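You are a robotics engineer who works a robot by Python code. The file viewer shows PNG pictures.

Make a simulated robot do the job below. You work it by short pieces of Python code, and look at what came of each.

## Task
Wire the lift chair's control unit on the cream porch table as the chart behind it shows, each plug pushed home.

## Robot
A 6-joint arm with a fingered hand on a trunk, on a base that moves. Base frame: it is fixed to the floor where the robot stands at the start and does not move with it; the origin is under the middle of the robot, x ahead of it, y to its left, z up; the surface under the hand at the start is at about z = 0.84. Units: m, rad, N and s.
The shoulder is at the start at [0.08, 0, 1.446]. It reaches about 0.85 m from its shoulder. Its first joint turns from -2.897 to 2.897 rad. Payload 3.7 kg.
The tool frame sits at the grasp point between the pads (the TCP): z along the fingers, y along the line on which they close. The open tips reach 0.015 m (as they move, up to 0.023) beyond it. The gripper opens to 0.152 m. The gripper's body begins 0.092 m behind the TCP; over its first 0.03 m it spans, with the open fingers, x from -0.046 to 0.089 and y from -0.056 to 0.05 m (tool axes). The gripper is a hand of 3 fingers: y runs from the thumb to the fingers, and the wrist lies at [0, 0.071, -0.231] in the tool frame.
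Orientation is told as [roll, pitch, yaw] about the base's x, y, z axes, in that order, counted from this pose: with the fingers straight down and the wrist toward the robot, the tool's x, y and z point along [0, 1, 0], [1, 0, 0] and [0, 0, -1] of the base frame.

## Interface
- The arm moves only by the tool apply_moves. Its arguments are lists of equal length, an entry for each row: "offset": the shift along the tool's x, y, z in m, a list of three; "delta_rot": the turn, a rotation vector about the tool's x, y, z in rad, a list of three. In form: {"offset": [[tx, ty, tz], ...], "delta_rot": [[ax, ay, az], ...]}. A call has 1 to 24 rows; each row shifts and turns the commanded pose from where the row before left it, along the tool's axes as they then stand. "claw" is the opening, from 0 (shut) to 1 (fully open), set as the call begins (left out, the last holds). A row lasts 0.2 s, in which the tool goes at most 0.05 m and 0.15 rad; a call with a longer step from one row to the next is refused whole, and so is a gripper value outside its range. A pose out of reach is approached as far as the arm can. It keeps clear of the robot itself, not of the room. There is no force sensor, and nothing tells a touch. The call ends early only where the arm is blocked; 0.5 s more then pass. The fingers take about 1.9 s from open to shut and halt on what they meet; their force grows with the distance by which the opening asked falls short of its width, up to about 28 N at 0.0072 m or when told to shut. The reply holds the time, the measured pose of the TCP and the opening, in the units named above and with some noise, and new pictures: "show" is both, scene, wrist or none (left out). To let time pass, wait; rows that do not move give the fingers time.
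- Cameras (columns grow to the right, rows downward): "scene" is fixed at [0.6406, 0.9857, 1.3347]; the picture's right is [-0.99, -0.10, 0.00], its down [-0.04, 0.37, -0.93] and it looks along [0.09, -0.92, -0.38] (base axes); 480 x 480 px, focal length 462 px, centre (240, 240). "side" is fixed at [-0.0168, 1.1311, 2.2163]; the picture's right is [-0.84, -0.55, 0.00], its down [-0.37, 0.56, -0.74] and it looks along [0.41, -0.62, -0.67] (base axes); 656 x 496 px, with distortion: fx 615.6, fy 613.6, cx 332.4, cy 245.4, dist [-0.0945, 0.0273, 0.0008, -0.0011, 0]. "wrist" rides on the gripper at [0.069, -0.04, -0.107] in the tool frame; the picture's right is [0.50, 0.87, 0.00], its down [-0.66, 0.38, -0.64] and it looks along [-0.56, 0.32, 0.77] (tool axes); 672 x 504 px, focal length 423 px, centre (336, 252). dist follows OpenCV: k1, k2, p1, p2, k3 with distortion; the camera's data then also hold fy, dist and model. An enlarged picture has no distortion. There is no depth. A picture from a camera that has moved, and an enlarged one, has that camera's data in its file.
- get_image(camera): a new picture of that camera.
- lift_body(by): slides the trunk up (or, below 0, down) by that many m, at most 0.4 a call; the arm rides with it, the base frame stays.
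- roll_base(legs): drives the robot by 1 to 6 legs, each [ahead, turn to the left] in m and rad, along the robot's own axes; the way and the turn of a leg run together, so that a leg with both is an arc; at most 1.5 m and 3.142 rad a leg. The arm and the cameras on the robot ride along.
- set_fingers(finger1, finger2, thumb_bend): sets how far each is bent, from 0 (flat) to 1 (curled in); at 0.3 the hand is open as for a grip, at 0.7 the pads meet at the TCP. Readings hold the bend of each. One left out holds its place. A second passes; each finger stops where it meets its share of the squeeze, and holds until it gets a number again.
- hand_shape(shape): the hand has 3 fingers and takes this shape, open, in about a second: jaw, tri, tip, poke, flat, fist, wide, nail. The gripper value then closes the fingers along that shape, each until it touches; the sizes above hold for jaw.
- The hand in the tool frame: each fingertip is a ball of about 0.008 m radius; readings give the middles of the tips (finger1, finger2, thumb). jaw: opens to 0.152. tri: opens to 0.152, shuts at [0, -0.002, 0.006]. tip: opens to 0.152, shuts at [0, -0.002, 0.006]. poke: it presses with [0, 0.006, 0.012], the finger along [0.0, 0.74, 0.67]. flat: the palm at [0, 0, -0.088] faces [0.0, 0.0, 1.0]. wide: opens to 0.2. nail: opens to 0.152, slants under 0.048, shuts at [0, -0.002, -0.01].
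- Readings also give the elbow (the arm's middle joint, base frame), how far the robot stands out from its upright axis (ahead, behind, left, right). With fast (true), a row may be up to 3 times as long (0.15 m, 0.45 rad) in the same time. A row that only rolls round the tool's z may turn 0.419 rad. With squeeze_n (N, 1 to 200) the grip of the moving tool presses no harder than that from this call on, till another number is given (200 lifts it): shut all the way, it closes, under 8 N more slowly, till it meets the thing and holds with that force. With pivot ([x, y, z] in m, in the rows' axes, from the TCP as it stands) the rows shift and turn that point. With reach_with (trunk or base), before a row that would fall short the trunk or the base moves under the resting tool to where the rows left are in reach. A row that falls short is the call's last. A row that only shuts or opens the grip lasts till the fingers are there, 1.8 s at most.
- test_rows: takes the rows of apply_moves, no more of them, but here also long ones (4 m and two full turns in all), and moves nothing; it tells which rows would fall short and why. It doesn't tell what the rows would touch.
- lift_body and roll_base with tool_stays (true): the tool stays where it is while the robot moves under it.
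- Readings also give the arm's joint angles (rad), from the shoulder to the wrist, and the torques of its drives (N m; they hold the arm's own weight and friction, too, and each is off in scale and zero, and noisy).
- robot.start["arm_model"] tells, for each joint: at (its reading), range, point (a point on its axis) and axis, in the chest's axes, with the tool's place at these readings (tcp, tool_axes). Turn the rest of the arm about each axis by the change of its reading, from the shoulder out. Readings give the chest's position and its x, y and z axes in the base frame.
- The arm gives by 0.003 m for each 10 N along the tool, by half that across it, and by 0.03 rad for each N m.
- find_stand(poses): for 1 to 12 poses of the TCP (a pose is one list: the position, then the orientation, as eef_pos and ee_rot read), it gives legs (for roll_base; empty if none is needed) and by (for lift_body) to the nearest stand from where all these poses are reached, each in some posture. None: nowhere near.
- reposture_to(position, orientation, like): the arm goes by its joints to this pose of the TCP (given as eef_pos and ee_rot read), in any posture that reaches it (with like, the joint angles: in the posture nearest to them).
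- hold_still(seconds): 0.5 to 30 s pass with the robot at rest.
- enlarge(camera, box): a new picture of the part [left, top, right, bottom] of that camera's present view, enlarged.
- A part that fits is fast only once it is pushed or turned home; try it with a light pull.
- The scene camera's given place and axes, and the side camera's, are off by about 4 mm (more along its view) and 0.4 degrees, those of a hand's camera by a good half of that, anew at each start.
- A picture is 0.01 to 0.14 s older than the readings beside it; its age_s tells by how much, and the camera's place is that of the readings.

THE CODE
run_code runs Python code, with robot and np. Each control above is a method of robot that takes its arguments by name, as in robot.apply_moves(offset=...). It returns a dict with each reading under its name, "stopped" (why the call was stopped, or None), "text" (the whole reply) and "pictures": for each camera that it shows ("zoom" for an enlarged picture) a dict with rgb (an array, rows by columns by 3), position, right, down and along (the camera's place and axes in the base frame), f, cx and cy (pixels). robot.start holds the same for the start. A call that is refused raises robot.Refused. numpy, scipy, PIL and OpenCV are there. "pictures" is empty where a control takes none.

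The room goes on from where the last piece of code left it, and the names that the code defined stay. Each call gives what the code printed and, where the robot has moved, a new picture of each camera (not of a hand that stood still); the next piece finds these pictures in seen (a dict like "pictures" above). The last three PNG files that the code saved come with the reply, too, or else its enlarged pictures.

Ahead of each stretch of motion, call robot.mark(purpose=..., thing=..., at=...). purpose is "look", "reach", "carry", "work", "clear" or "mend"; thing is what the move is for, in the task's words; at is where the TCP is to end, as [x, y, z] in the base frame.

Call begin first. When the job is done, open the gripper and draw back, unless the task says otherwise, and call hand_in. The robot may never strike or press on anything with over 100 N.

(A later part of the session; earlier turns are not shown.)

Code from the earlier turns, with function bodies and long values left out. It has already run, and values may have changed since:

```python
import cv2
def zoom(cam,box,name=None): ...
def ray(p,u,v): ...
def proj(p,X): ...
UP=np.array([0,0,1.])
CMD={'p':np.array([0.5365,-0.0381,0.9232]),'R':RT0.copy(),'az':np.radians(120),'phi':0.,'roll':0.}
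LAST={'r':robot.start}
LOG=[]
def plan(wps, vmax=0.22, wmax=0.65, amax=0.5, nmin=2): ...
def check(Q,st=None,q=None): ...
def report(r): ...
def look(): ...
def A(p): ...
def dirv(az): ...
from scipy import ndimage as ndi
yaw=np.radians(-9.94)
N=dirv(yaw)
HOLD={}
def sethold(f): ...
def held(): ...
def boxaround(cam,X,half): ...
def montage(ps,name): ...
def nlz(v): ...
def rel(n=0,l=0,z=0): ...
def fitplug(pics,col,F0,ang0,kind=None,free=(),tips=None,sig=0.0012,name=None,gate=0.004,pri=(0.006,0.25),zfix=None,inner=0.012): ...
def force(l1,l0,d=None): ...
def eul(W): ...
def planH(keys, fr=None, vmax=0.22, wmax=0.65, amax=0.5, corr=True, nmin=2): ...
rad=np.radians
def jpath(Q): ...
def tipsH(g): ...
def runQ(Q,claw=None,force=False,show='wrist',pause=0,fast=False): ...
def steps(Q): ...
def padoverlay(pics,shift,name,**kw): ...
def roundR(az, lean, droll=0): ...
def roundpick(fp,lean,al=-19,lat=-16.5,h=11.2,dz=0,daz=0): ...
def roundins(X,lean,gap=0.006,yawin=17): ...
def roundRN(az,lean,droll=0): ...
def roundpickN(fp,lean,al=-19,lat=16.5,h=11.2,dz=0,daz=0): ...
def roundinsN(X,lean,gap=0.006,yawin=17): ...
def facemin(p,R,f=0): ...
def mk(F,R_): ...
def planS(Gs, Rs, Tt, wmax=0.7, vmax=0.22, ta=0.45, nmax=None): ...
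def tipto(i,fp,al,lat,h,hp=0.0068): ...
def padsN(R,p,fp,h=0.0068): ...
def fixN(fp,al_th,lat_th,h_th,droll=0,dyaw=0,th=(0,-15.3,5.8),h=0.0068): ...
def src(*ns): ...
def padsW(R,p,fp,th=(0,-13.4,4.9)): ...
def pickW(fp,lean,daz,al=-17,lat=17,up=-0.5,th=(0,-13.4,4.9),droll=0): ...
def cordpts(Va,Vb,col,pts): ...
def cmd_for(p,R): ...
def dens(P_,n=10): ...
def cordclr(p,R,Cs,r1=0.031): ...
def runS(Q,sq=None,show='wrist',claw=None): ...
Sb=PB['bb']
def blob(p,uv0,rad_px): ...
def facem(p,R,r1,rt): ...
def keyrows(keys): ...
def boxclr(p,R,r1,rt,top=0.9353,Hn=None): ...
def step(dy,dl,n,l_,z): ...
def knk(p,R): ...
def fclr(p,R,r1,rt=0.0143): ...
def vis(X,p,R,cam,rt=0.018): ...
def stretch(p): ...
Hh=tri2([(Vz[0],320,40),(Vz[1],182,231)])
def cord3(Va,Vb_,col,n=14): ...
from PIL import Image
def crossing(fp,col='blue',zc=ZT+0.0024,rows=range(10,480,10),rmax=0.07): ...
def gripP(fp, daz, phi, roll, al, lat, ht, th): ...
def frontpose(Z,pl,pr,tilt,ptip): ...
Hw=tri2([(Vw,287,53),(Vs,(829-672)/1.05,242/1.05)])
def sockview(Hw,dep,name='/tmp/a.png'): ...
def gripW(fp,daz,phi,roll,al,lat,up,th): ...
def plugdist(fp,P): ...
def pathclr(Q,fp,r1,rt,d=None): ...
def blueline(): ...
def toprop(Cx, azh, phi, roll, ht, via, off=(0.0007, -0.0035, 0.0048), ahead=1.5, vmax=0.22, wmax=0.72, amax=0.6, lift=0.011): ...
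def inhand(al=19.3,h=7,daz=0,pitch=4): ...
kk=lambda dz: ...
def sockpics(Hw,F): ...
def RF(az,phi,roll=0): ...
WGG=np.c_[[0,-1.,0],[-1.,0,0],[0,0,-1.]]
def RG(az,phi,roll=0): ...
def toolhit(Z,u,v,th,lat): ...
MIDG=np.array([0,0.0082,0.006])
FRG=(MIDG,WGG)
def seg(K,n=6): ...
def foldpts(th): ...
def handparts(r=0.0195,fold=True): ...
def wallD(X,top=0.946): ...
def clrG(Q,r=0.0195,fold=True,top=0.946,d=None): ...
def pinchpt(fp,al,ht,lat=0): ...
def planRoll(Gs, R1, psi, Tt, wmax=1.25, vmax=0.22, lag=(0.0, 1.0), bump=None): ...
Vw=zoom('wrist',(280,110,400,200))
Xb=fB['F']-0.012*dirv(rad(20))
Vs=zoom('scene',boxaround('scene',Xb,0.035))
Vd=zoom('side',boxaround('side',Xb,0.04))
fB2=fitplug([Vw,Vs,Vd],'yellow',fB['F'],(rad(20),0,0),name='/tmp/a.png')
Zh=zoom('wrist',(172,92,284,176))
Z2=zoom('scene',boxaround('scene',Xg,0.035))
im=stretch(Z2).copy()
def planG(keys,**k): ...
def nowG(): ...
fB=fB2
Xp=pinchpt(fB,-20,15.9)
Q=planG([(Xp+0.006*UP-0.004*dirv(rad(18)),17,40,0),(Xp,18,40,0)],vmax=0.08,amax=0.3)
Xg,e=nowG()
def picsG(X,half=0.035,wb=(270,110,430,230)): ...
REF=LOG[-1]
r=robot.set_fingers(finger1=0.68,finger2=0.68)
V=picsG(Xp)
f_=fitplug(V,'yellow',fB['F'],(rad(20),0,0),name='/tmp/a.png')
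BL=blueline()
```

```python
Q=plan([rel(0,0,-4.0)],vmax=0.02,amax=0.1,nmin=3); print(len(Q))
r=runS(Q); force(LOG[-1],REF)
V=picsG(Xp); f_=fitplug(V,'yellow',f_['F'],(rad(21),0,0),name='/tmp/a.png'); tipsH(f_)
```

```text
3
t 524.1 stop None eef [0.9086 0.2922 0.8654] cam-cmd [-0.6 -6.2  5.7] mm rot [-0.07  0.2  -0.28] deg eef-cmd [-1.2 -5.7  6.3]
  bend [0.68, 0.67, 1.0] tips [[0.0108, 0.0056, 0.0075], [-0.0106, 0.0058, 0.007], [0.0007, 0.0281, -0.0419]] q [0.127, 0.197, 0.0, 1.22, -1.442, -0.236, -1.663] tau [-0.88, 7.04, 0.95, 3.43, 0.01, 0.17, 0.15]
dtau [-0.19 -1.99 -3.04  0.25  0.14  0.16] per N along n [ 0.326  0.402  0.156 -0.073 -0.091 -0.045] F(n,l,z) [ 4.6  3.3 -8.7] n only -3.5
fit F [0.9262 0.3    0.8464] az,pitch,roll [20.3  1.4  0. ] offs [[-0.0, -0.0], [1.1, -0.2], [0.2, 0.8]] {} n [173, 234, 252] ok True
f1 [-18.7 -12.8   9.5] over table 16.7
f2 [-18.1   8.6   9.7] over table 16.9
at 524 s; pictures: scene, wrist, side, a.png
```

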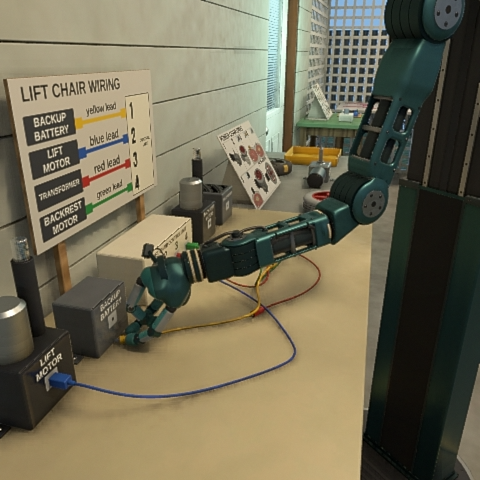

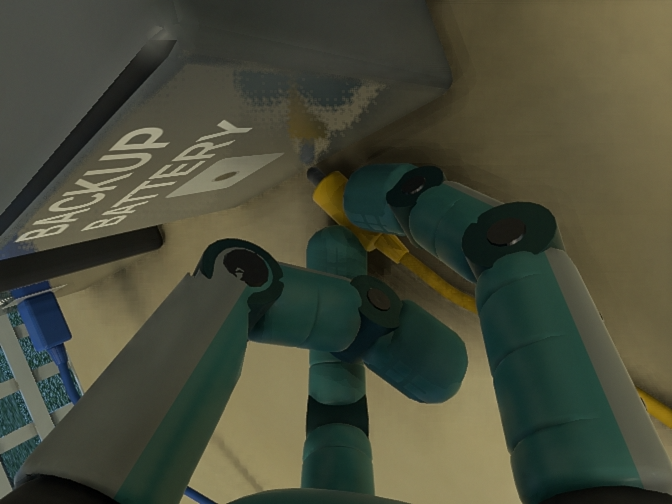

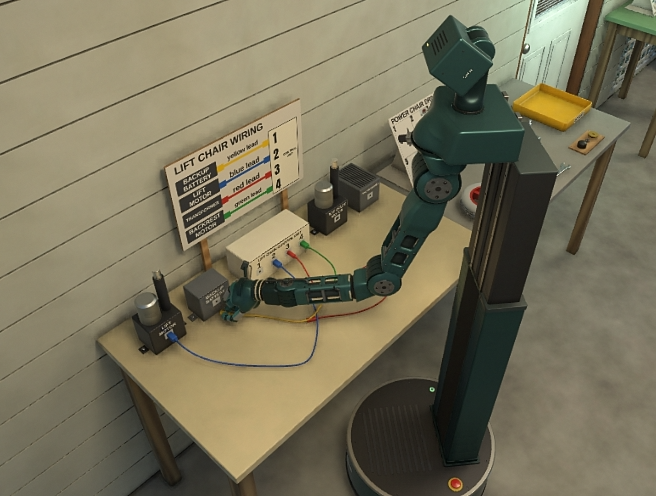

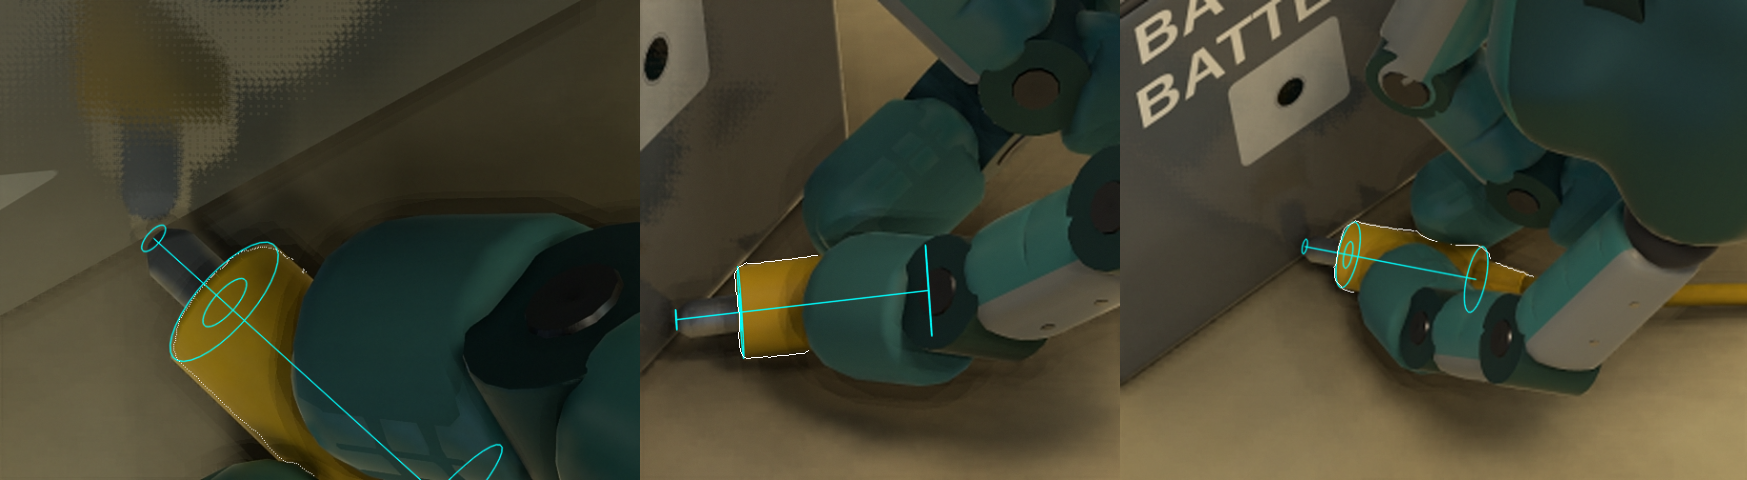

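```python
r=robot.set_fingers(finger1=0.648,finger2=0.648); report(r); pw=look(); force(LOG[-1],REF)
V=picsG(Xp); f_=fitplug(V,'yellow',f_['F'],(rad(21),0,0),name='/tmp/a.png'); tipsH(f_)
```

```text
t 525.4 stop None eef [0.9081 0.2936 0.8615] eef-cmd [-1.7 -4.3  2.4]
  bend [0.64, 0.64, 1.0] tips [[0.0168, 0.0097, 0.0061], [-0.0163, 0.0091, 0.007], [0.0, 0.0284, -0.0444]] q [0.129, 0.197, 0.0, 1.216, -1.449, -0.236, -1.655] tau [-0.5, 9.76, 1.29, 6.36, -0.31, 0.07, 0.08]
cam-cmd [-0.4 -6.5  2.9] rot [-0.01  0.34 -0.24]
dtau [ 0.19  0.73 -0.11 -0.07  0.04  0.09] per N along n [ 0.325  0.404  0.158 -0.073 -0.091 -0.044] F(n,l,z) [ 2.8  1.7 -1.6] n only 0.0
fit F [0.9267 0.2983 0.846 ] az,pitch,roll [21.   0.6  0. ] offs [[-0.0, -0.0], [1.0, -0.2], [0.4, 0.7]] {} n [153, 142, 182] ok True
f1 [-23.1 -16.8   5.4] over table 12.4
f2 [-20.1  16.2   5. ] over table 12.0
at 526 s; pictures: scene, wrist, side, a.png
```

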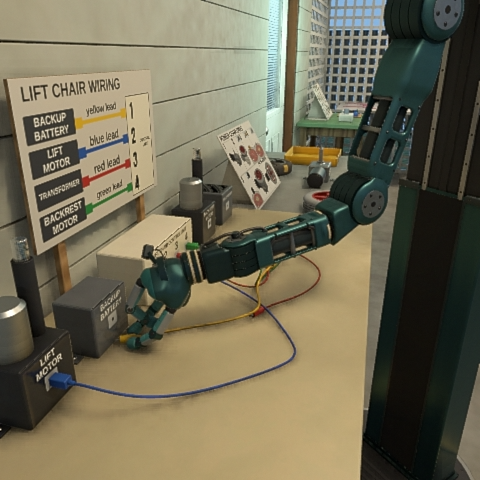

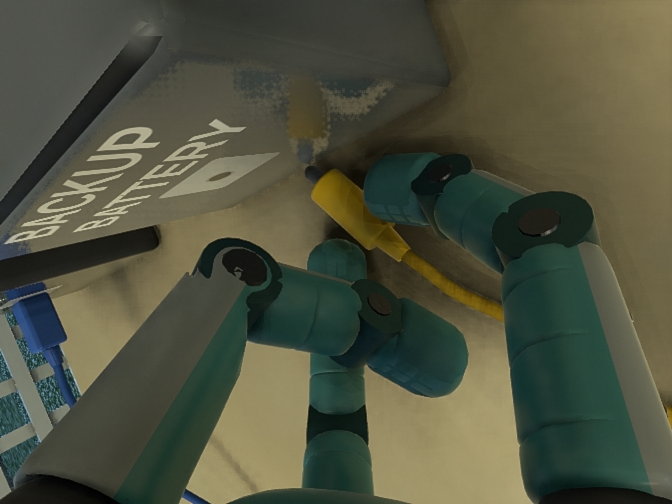

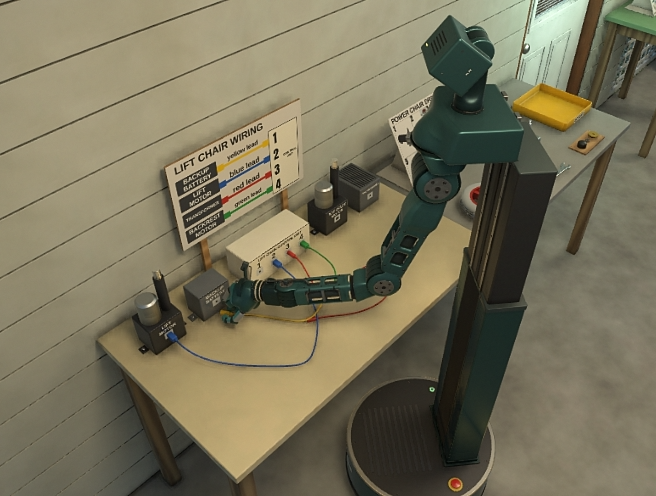

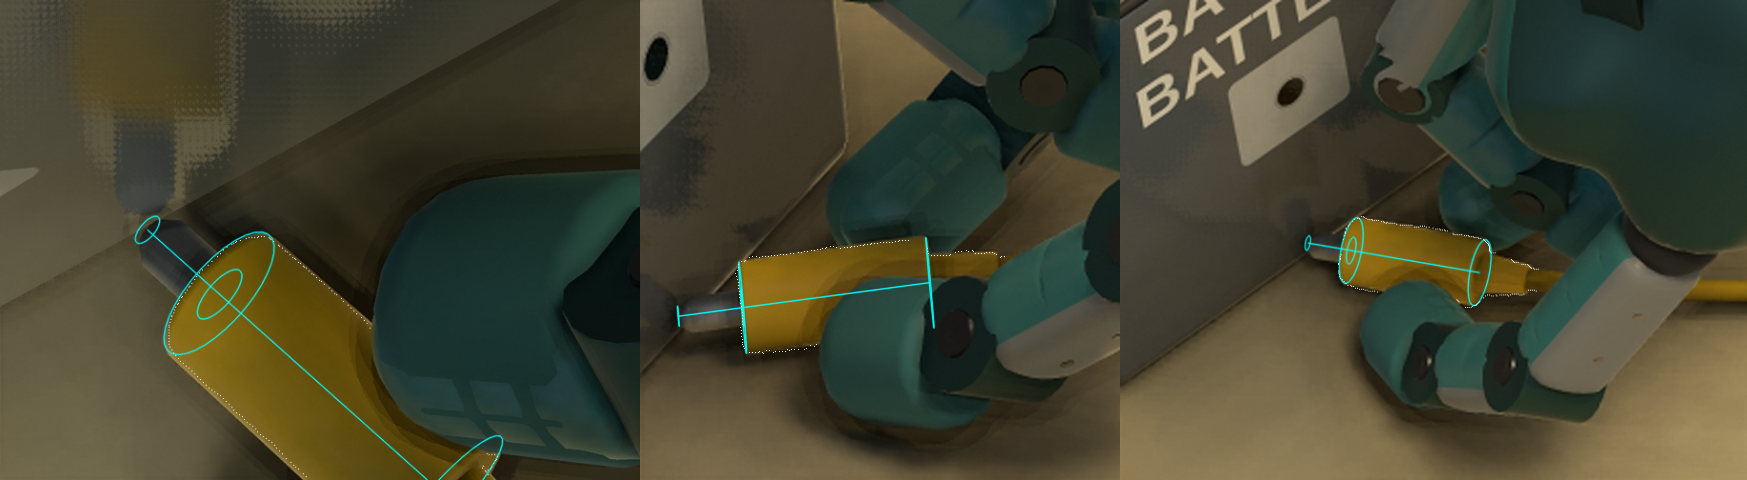

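```python
Q=plan([rel(0,0,-2.0)],vmax=0.02,amax=0.1,nmin=1); print(len(Q))
r=runS(Q); force(LOG[-1],REF)
r=robot.set_fingers(finger1=0.68,finger2=0.68); report(r); pw=look(); force(LOG[-1],REF)
V=picsG(Xp); f_=fitplug(V,'yellow',f_['F'],(rad(21),0,0),name='/tmp/a.png'); tipsH(f_)
```

```text
2
t 526.7 stop None eef [0.9081 0.2944 0.8598] cam-cmd [ 1.8 -5.2  2.3] mm rot [ 0.1   0.27 -0.21] deg eef-cmd [-1.7 -3.5  2.7]
  bend [0.65, 0.64, 1.0] tips [[0.016, 0.0085, 0.0056], [-0.0171, 0.0097, 0.0056], [0.0004, 0.0288, -0.0395]] q [0.127, 0.204, 0.0, 1.197, -1.501, -0.236, -1.6] tau [-0.67, 7.96, 0.89, 4.64, -0.3, 0.05, 0.2]
dtau [ 0.02 -1.07 -1.83 -0.06  0.02  0.21] per N along n [ 0.326  0.405  0.16  -0.072 -0.098 -0.044] F(n,l,z) [ 3.3  2.  -5.1] n only -1.6
t 528.0 stop None eef [0.9089 0.2951 0.8596] eef-cmd [-0.9 -2.8  2.5]
  bend [0.66, 0.66, 1.0] tips [[0.0128, 0.0073, 0.0069], [-0.0129, 0.0077, 0.0078], [0.0004, 0.0288, -0.0395]] q [0.126, 0.202, 0.0, 1.201, -1.494, -0.236, -1.606] tau [-0.26, 7.84, 1.16, 4.12, -0.26, 0.06, -0.06]
cam-cmd [-0.7 -4.2  4. ] rot [ 0.04  0.34 -0.21]
dtau [ 0.43 -1.19 -2.35 -0.02  0.03 -0.05] per N along n [ 0.327  0.405  0.159 -0.072 -0.097 -0.045] F(n,l,z) [ 5.1  2.2 -6.9] n only -0.8
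fit F [0.9268 0.3029 0.8467] az,pitch,roll [21.8  0.8  0. ] offs [[-0.0, -0.0], [0.7, -0.3], [-0.4, 0.8]] {} n [132, 177, 174] ok True
f1 [-22.  -14.6   4.6] over table 12.4
f2 [-19.9  11.    3.6] over table 11.4
at 528 s; pictures: scene, wrist, side, a.png
```

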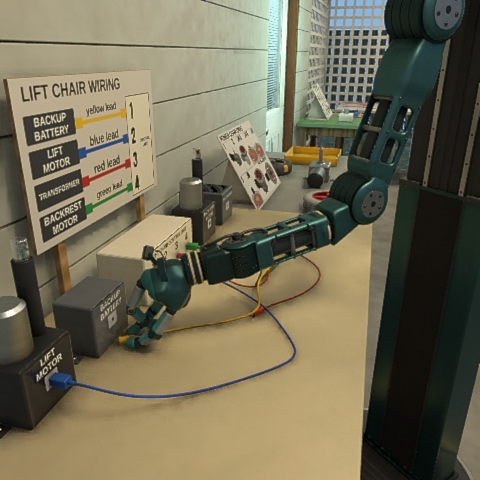

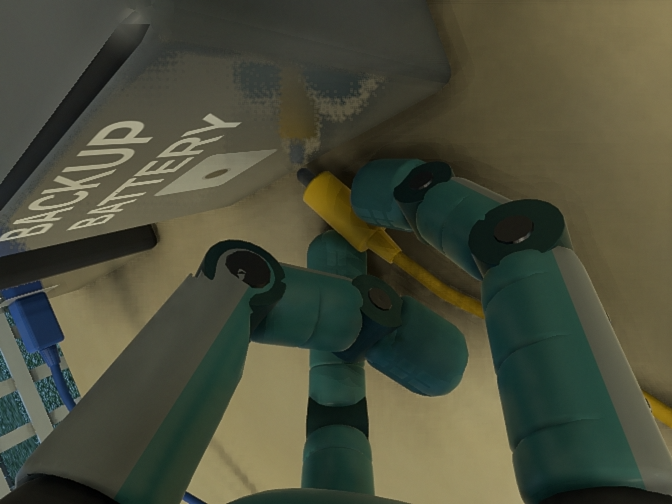

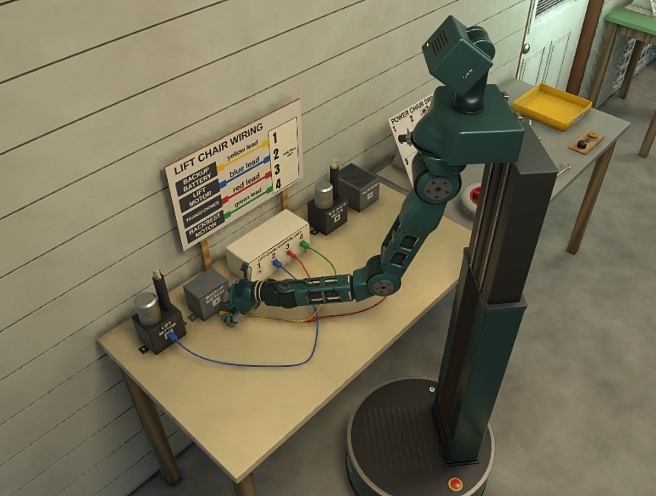

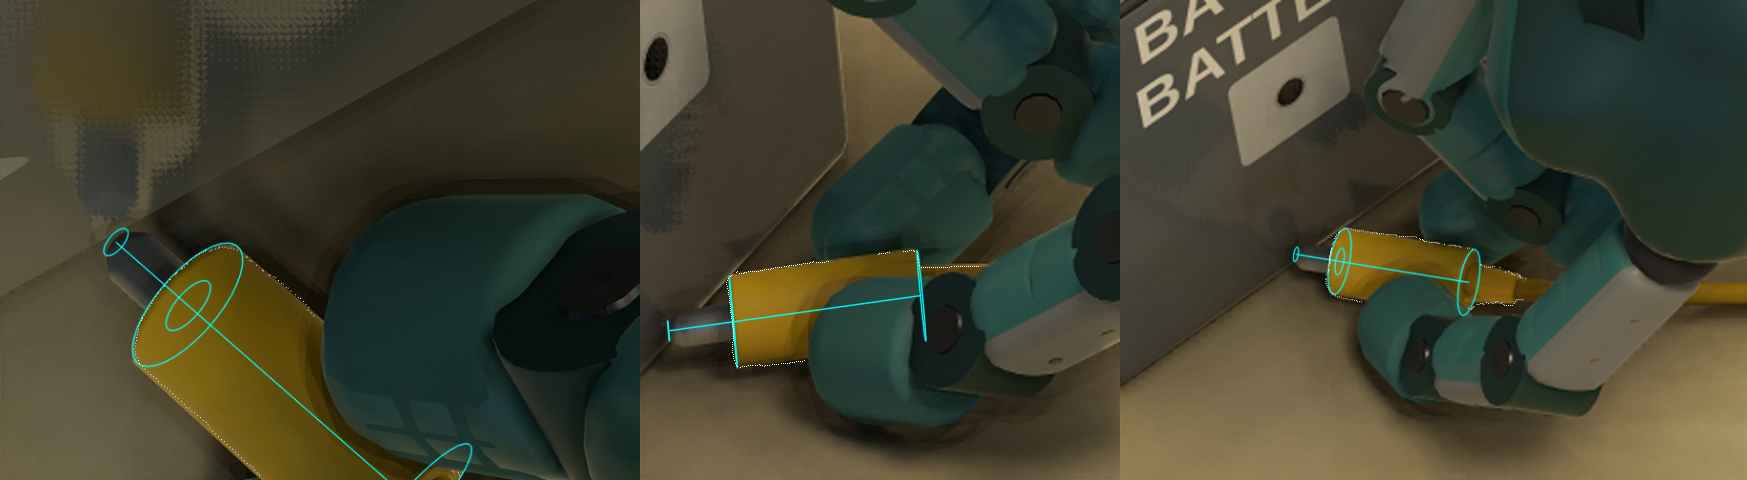

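```python
def gpics():
    X=LAST['p']+LAST['R']@MIDG; a_=LAST['R']@WGG[:,0]; a_[2]=0
    return [zoom('wrist',(284,150,396,234)),zoom('scene',boxaround('scene',X+0.006*a_,0.03)),zoom('side',boxaround('side',X+0.006*a_,0.04))]
def inhandG(f):
    T=np.array(LAST['r']['fingertips']); Fh=LAST['R'].T@(f['F']-LAST['p']); Wh=LAST['R'].T@f['W']; m=Wh.T@((T[0]+T[1])/2-Fh)*1000
    print('in hand: F',(Fh*1000).round(1),'axis',Wh[:,0].round(3),'lean %.1f yaw %.1f'%(np.degrees(np.arcsin(Wh[2,0])),np.degrees(np.arctan2(-Wh[0,0],-Wh[1,0]))),'| tips mid',m.round(1),'MIDG',(Wh.T@(MIDG-Fh)*1000).round(1),'gap %.1f'%(np.linalg.norm(T[0]-T[1])*1000)); return Fh,Wh
def showpair(V0,V1,name='/tmp/b.png'):
    Image.fromarray(np.vstack([np.hstack([cv2.resize(stretch(Z),(wd,504),interpolation=cv2.INTER_CUBIC) for Z,wd in zip(V,(672,504,667))]) for V in (V0,V1)])).save(name)
G0=gpics(); g0=fitplug(G0,'yellow',f_['F'],f_['ang']); Fh,Wh=inhandG(g0); g0w=fitplug(G0[:1],'yellow',f_['F'],f_['ang']); inhandG(g0w)
robot.mark(purpose='carry',thing='yellow plug to the backup battery',at=(Hh-0.035*N+0.01*UP).round(4).tolist())
Q=plan([rel(-1,0,6),rel(-5,0,14)],vmax=0.08,amax=0.5,nmin=2); print(len(Q))
r=runS(Q)
def measG(Fh,Wh,col='yellow',name='/tmp/a.png'):
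    V=gpics(); F0=LAST['p']+LAST['R']@Fh; ax=LAST['R']@Wh[:,0]; an=(np.arctan2(ax[1],ax[0]),np.arcsin(ax[2]),0)
    g=fitplug(V,col,F0,an,name=name); o=inhandG(g); gw=fitplug(V[:1],col,g['F'],g['ang']); inhandG(gw); return V,g,o
G1,g1,(Fh1,Wh1)=measG(Fh,Wh); showpair(G0,G1)
```

```text
fit F [0.9268 0.3029 0.8468] az,pitch,roll [21.6  0.4  0. ] offs [[-0.0, -0.0], [0.7, -0.4], [-0.3, 0.7]] {} n [135, 131, 153] ok True
in hand: F [-3.4 -6.1 23.5] axis [-0.068 -0.774  0.63 ] lean 39.0 yaw 5.0 | tips mid [-20.9  -1.9   3.9] MIDG [-22.3  -1.8   4.5] gap 25.7
fit F [0.9267 0.3033 0.846 ] az,pitch,roll [22.8 -2.1  0. ] offs [[0.0, -0.0]] {} n [136] ok True
in hand: F [-3.8 -5.6 24.2] axis [-0.088 -0.744  0.662] lean 41.5 yaw 6.8 | tips mid [-21.3  -1.9   3.8] MIDG [-22.7  -1.8   4.4] gap 25.7
2
t 528.9 stop None eef [0.9039 0.2945 0.8734] cam-cmd [ 1.1 -5.   2.8] mm rot [-0.03  0.34 -0.26] deg eef-cmd [-0.9 -4.2  2.3]
  bend [0.67, 0.65, 1.0] tips [[0.0118, 0.0066, 0.0064], [-0.0135, 0.0086, 0.009], [-0.0009, 0.0295, -0.0398]] q [0.117, 0.178, 0.0, 1.285, -1.262, -0.257, -1.847] tau [-0.19, 9.72, 0.95, 5.75, -0.48, 0.3, 0.22]
fit F [0.9242 0.3026 0.8589] az,pitch,roll [18.3  0.6  0. ] offs [[0.0, 0.0], [-0.6, -0.3], [-1.2, 0.4]] {} n [148, 174, 156] ok True
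in hand: F [-3.  -6.  24.3] axis [-0.012 -0.778  0.629] lean 39.0 yaw 0.9 | tips mid [-21.   -1.9   4.4] MIDG [-22.6  -2.7   5.3] gap 25.5
fit F [0.9244 0.3035 0.8576] az,pitch,roll [18.3  0.6  0. ] offs [[0.0, 0.0]] {} n [148] ok True
in hand: F [-3.7 -5.5 25.7] axis [-0.012 -0.777  0.629] lean 39.0 yaw 0.9 | tips mid [-21.6  -2.6   5.7] MIDG [-23.1  -3.5   6.7] gap 25.5
at 529 s; pictures: scene, wrist, side, a.png, b.png
```

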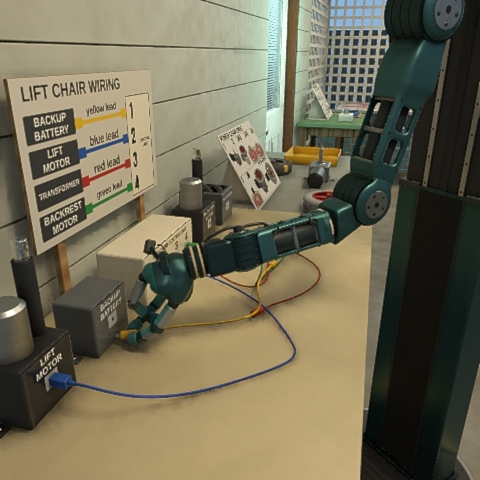

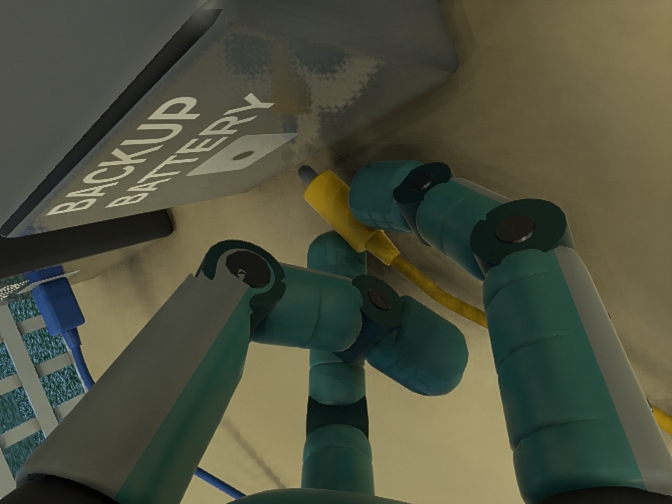

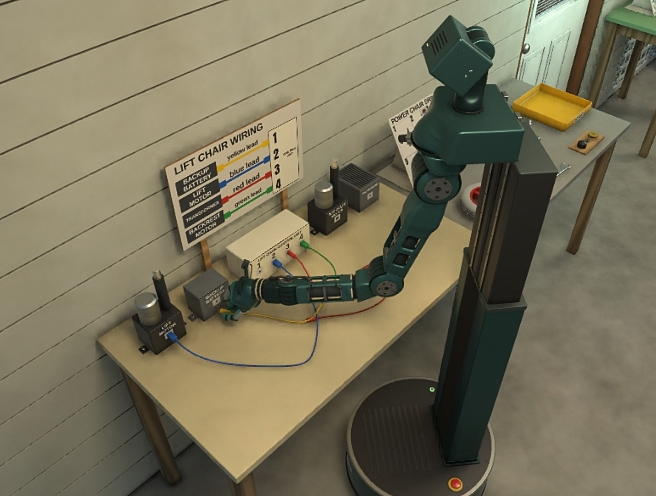

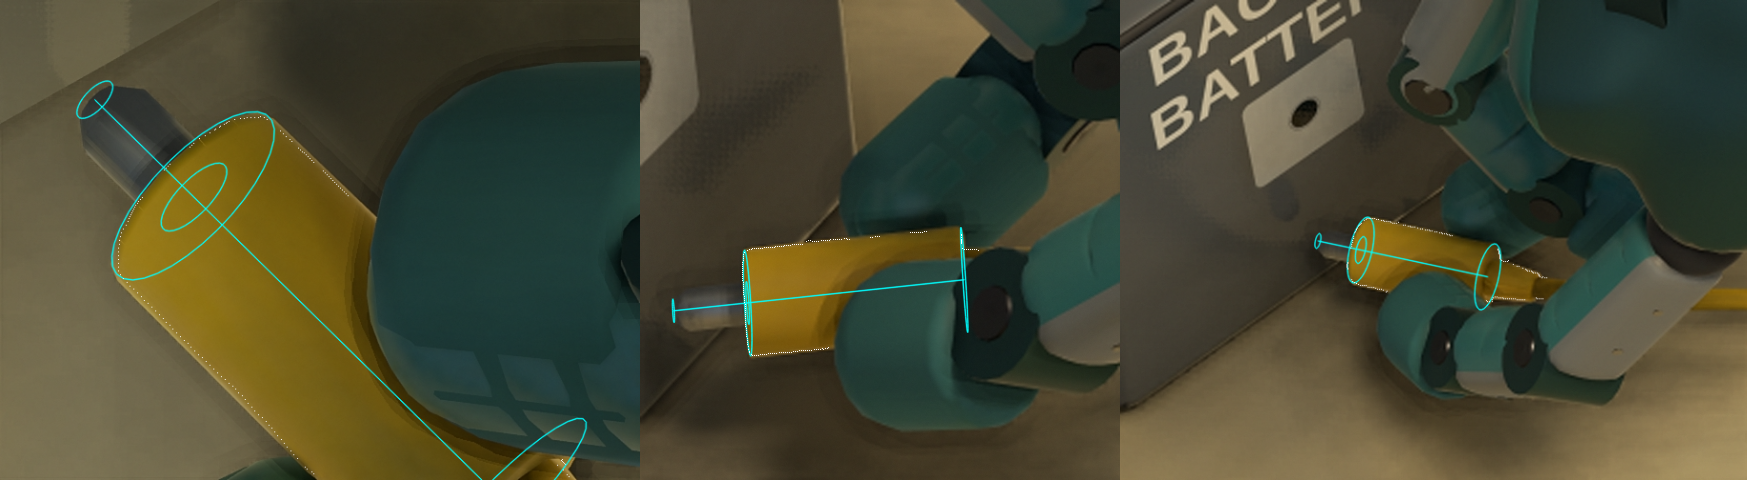

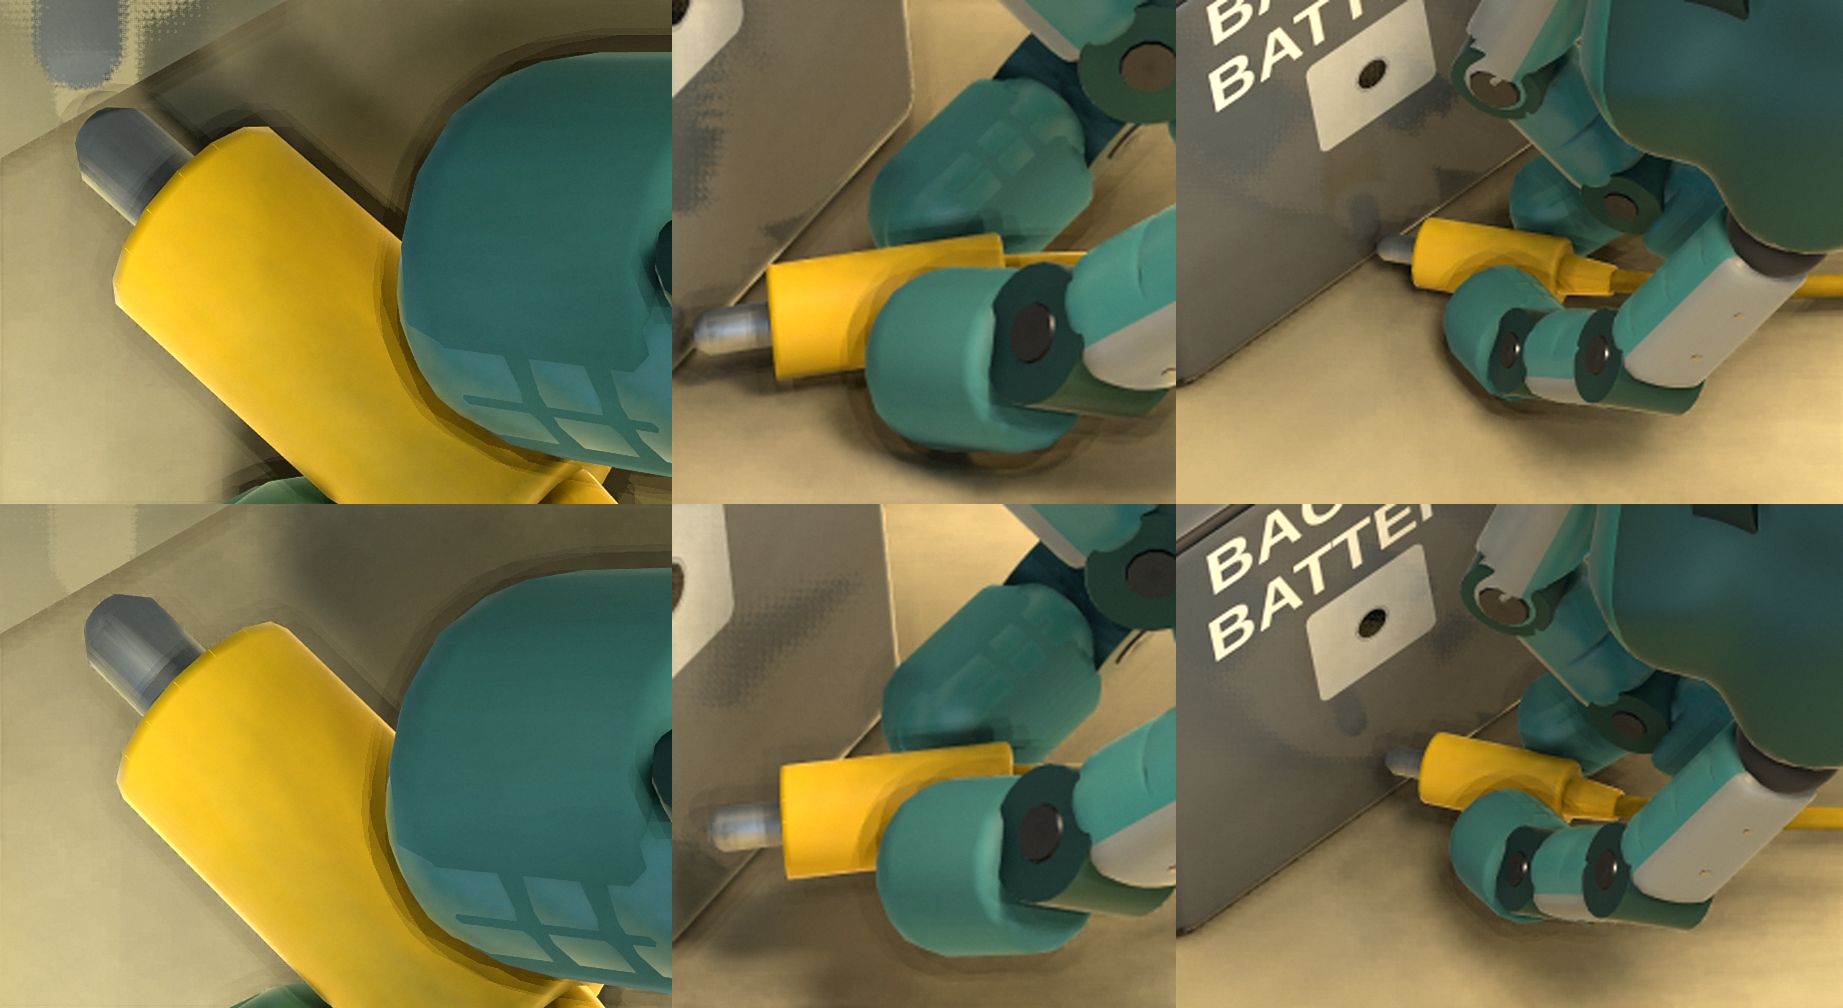

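```python
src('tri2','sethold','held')
def holepx(Z,X):
    # middle of the dark round hole near X
    p=A(Z); u,v=proj(p,X); g=cv2.GaussianBlur(Z['rgb'].astype(np.float32).mean(2),(0,0),1.2); sc=p['f']/((X-p['position'])@p['along'])
    yy,xx=np.mgrid[:g.shape[0],:g.shape[1]]; near=np.hypot(xx-u,yy-v)<0.0045*sc
    thr=(np.percentile(g[near],3)+np.percentile(g[near],92))/2; lab,n=ndi.label(g<thr); best=None
    for i in np.unique(lab[near]):
        if i==0: continue
        m=lab==i
        if m.sum()>np.pi*(0.0045*sc)**2 or m.sum()<0.1*np.pi*(0.0033*sc)**2: continue
        m=ndi.binary_fill_holes(m); c=np.array([xx[m].mean()+.5,yy[m].mean()+.5]); d=np.hypot(*(c-[u,v]))
        if best is None or d<best[0]: best=(d,c)
    return best[1]
def wbox(X,h=42):
    u,v=proj(A(robot.get_image(camera='wrist')['pictures']['wrist']),X); u=int(np.clip(u,h*4//3,672-h*4//3)); v=int(np.clip(v,h,504-h)); return (u-h*4//3,v-h,u+h*4//3,v+h)
Zw=zoom('wrist',wbox(Hh)); Zs=zoom('scene',boxaround('scene',Hh-0.015*N-0.01*UP,0.035)); cw=holepx(Zw,Hh); cs=holepx(Zs,Sb); print(cw,cs,proj(A(Zw),Hh),proj(A(Zs),Sb))
def tri(Za,ca,Zb,cb):
    o1,d1=ray(A(Za),*ca); o2,d2=ray(A(Zb),*cb); t=np.linalg.lstsq(np.c_[d1,-d2],o2-o1,rcond=None)[0]; P1=o1+t[0]*d1; P2=o2+t[1]*d2; return P1,P2
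P1,P2=tri(Zw,cw,Zs,cs); print(P1,P2,nlz(P1-Hh),nlz(g1['tip']-P1))
for Z,c in((Zw,cw),(Zs,cs)): cv2.circle(Z['rgb'],(int(c[0]),int(c[1])),3,(255,0,255),1)
montage([Zw,Zs],'/tmp/a.png'); print(HOLD)
```

```text
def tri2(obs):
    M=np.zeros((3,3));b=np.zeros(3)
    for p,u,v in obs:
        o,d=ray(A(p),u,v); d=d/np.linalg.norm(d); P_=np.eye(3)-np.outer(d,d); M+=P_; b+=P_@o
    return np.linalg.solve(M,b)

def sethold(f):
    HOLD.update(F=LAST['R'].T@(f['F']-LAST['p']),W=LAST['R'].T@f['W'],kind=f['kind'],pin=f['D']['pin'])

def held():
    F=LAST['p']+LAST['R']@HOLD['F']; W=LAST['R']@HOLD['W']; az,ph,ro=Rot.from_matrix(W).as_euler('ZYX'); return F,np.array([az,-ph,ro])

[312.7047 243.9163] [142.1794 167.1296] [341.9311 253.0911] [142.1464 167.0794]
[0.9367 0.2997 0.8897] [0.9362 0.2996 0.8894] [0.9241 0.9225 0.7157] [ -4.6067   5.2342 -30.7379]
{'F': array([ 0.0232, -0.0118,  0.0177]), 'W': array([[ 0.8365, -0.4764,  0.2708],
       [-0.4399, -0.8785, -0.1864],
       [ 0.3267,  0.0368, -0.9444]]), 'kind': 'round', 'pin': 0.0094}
at 529 s; pictures: a.png
```

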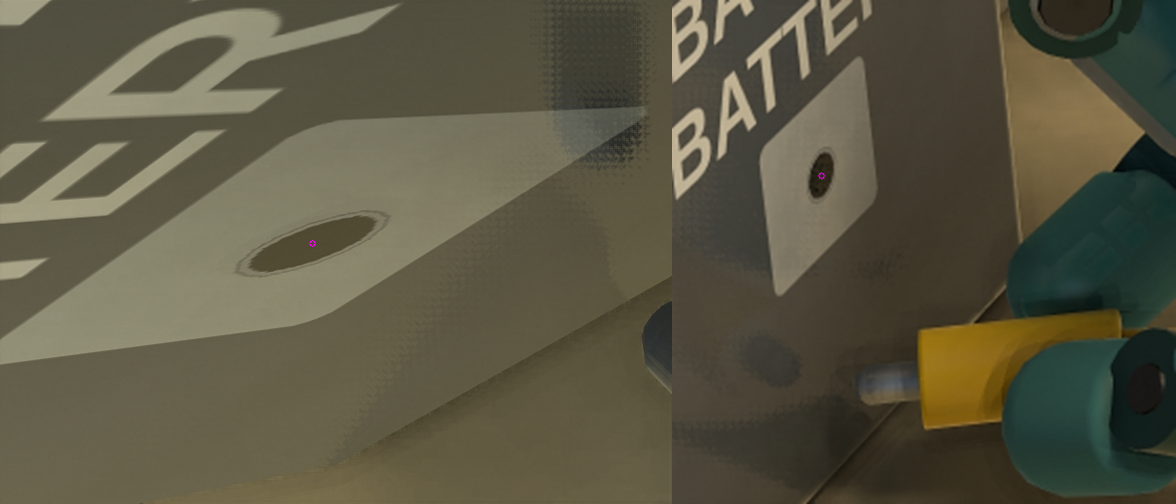

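```python
def relmeas(H0,S0_,col='yellow',name='/tmp/a.png',wb=None):
    # plug against hole, both seen in the same two pictures
    F0,an=held(); an[2]=0; Xm=(H0+F0)/2-0.004*N
    V=[zoom('wrist',wb or wbox(Xm,54)),zoom('scene',boxaround('scene',Xm-0.008*N,0.032)),zoom('side',boxaround('side',Xm-0.008*N,0.04))]
    g=fitplug(V,col,F0,an,name=name); inhandG(g)
    try:
        cw=holepx(V[0],H0); cs=holepx(V[1],S0_); Hn,_=tri(V[0],cw,V[1],cs); o=g['offs'][1]; sh=-o[0]*V[1]['right']-o[1]*V[1]['down']
        Tn,_=tri(V[0],proj(A(V[0]),g['tip']),V[1],proj(A(V[1]),g['tip']+sh)); rel_=Tn-Hn
        print('hole',Hn.round(4),'px',cw.round(1),cs.round(1),'tip-hole (n,l,z)',nlz(rel_).round(1),'yaw off %.1f pitch %.1f'%(np.degrees(g['ang'][0]-yaw),np.degrees(g['ang'][1]))); g['hole']=g['tip']-rel_
    except Exception as e: print('no hole',e)
    return V,g
sethold(g1); H1=P1.copy()
Q=planH([(g1['tip']+0.45*(H1-g1['tip'])-0.003*N,rad(5),rad(-0.5),0),(H1-0.005*N+0.001*UP,yaw,rad(-2),0)],vmax=0.2,wmax=0.85,amax=1.0)
print(len(Q),check(Q),steps(Q)); clrG(Q,r=0.015)
t0=robot.get_image(camera='wrist'); print(t0.get('t'))
```

```text
4 {'n': 4, 'margin': 1.046, 'err': 0.0, 'jump': 0.25, 'q': array([-0.1 ,  0.38,  1.13, -1.34, -0.96, -1.66])} (np.float64(0.012), np.float64(0.166))
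f wall min 17 (row 0) end 25 | table min 20 end 49
th wall min 21 (row 0) end 25 | table min 52 end 82
body wall min 49 (row 0) end 77 | table min 75 end 107
cam wall min 42 (row 0) end 86 | table min 136 end 166
wr wall min 56 (row 0) end 74 | table min 85 end 117
None
at 529 s; pictures: none, as the robot has not moved
```

```python
r=runQ(Q,fast=True); REF=LOG[-1]
V2,g2=relmeas(H1,Sb); G2=gpics(); showpair(G1,G2)
```

```text
t 530.2 stop None eef [0.9021 0.3037 0.907 ] cam-cmd [ 0.2 -5.5  2.6] mm rot [ 0.32  0.17 -0.26] deg eef-cmd [ 0.3 -4.1  2.9]
  bend [0.68, 0.64, 1.0] tips [[0.0107, 0.0053, 0.006], [-0.0147, 0.0085, 0.0096], [-0.0005, 0.0286, -0.0409]] q [-0.103, 0.363, 0.0, 1.173, -1.321, -0.97, -1.681] tau [-0.25, 12.02, 1.07, 5.45, -0.84, 0.18, 0.04]
fit F [0.9222 0.3032 0.8919] az,pitch,roll [-7.3 -0.9 -0. ] offs [[0.0, -0.0], [0.3, -0.2], [-0.7, 0.7]] {} n [142, 144, 126] ok True
in hand: F [-4.6 -6.7 23.7] axis [-0.057 -0.786  0.615] lean 38.0 yaw 4.2 | tips mid [-20.6  -1.4   4.1] MIDG [-22.9  -3.3   4.7] gap 25.9
hole [0.936  0.2997 0.8894] px [251.2 165.6] [115.3 219.5] tip-hole (n,l,z) [-4.7  1.6  2.1] yaw off 2.6 pitch -0.9
at 530 s; pictures: scene, wrist, side, a.png, b.png
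```

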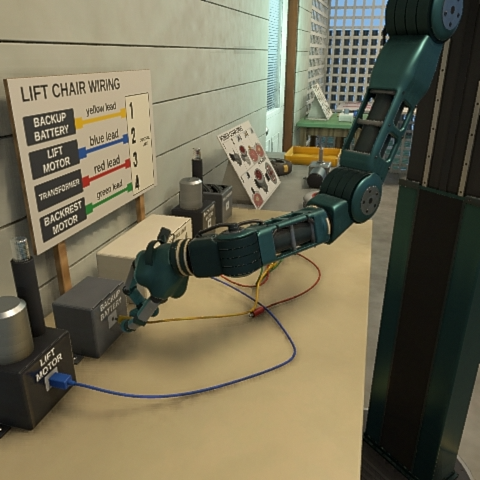

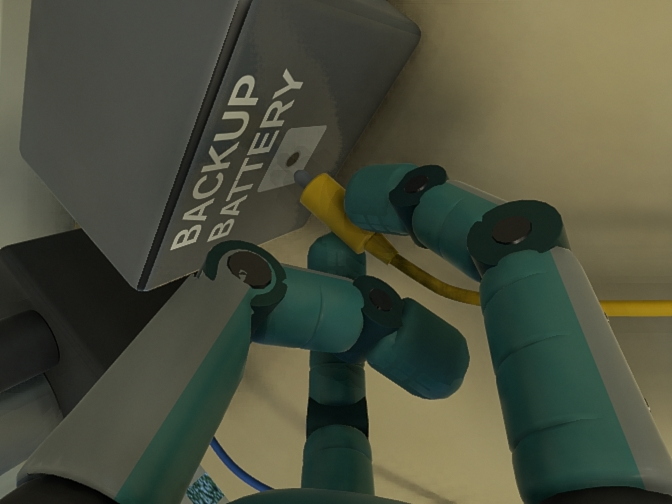

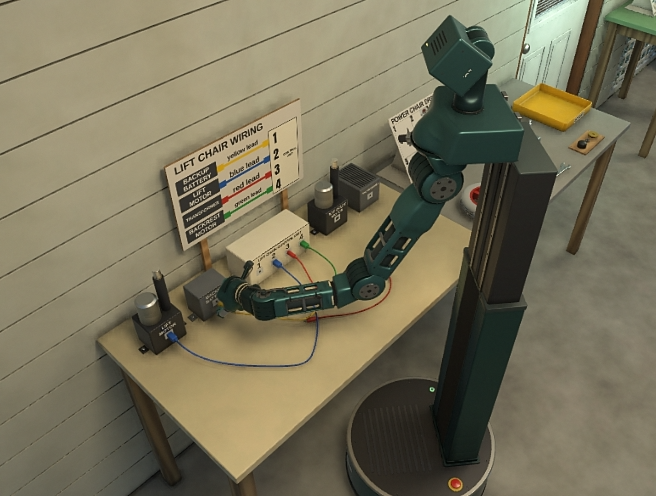

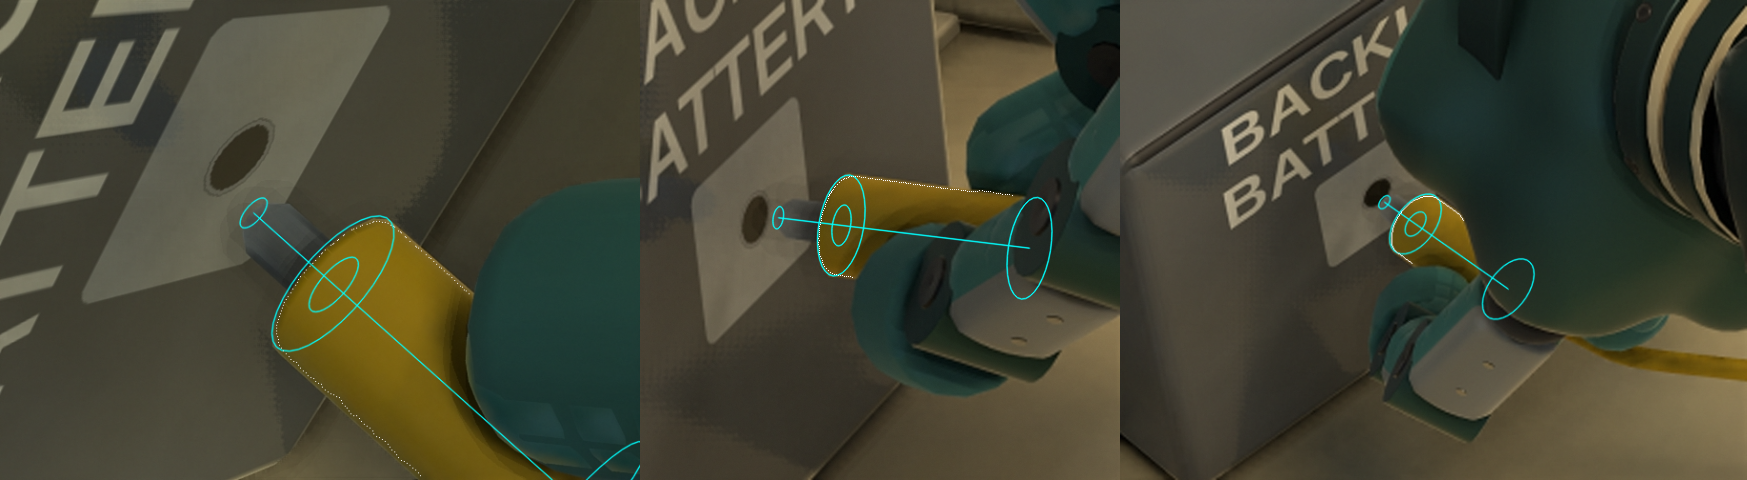

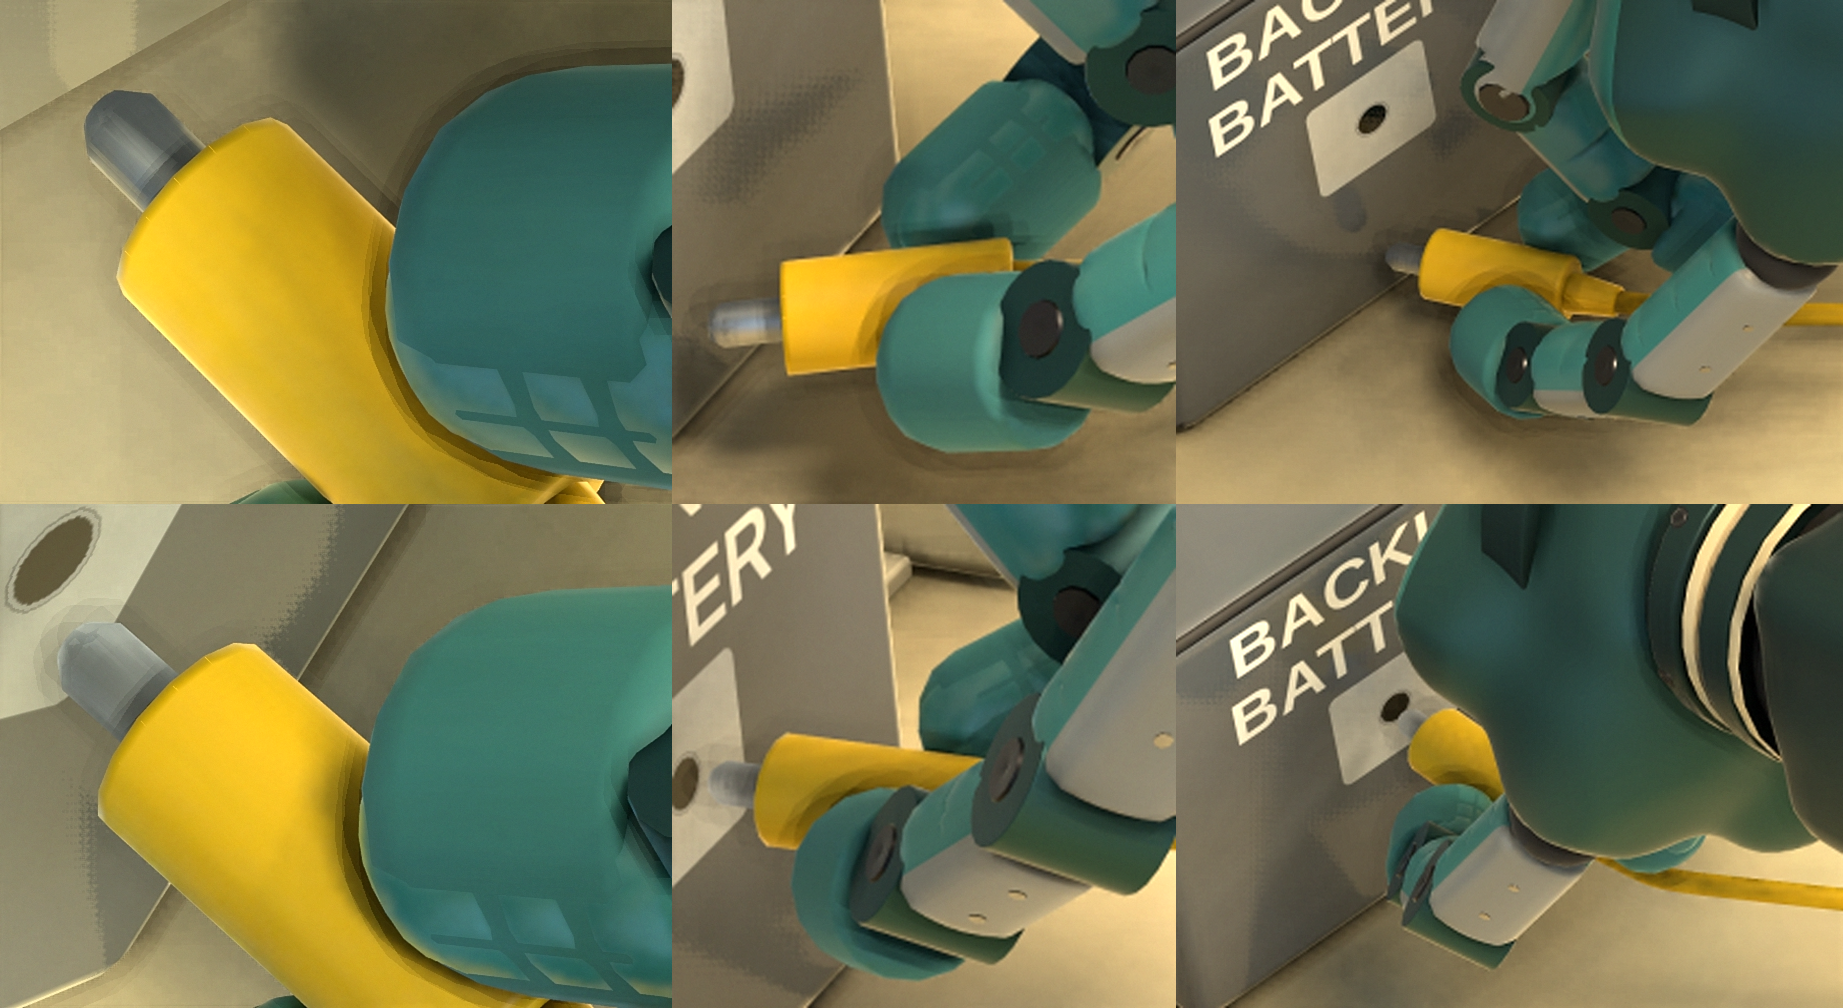

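```python
robot.mark(purpose='work',thing='yellow plug into the backup battery',at=(CMD['p']+0.014*N).round(4).tolist())
sethold(g2); H2=g2['hole']
Q=planH([(H2-0.0043*N-0.0002*UP,yaw+rad(0.6),rad(-1.2),0),(H2-0.002*N-0.0003*UP,yaw,rad(-1.2),0)],vmax=0.02,wmax=0.3,amax=0.15); print(len(Q))
r=runS(Q); REF=LOG[-1]
V3,g3=relmeas(H2,Sb)
```

```text
2
t 531.1 stop None eef [0.904  0.3024 0.9039] cam-cmd [ 1.5 -5.4  3. ] mm rot [ 0.23  0.38 -0.07] deg eef-cmd [-0.2 -4.6  2. ]
  bend [0.68, 0.64, 1.0] tips [[0.0107, 0.0053, 0.006], [-0.0147, 0.0085, 0.0096], [-0.0005, 0.0286, -0.0409]] q [-0.106, 0.398, 0.0, 1.114, -1.335, -1.009, -1.644] tau [-1.12, 12.2, 1.17, 5.35, -0.89, 0.08, 0.19]
fit F [0.9259 0.302  0.8896] az,pitch,roll [-9.6 -0.5 -0. ] offs [[0.0, -0.0], [-0.6, -0.7], [-1.6, -0.0]] {} n [159, 137, 80] ok True
in hand: F [-4.9 -6.6 24. ] axis [-0.061 -0.796  0.602] lean 37.0 yaw 4.4 | tips mid [-20.7  -1.6   4.8] MIDG [-22.9  -3.5   5.4] gap 25.9
hole [0.9369 0.2998 0.89  ] px [241.5 176.7] [127.5 219.8] tip-hole (n,l,z) [-1.7  0.4 -0.7] yaw off 0.4 pitch -0.5
at 531 s; pictures: scene, wrist, side, a.png
```

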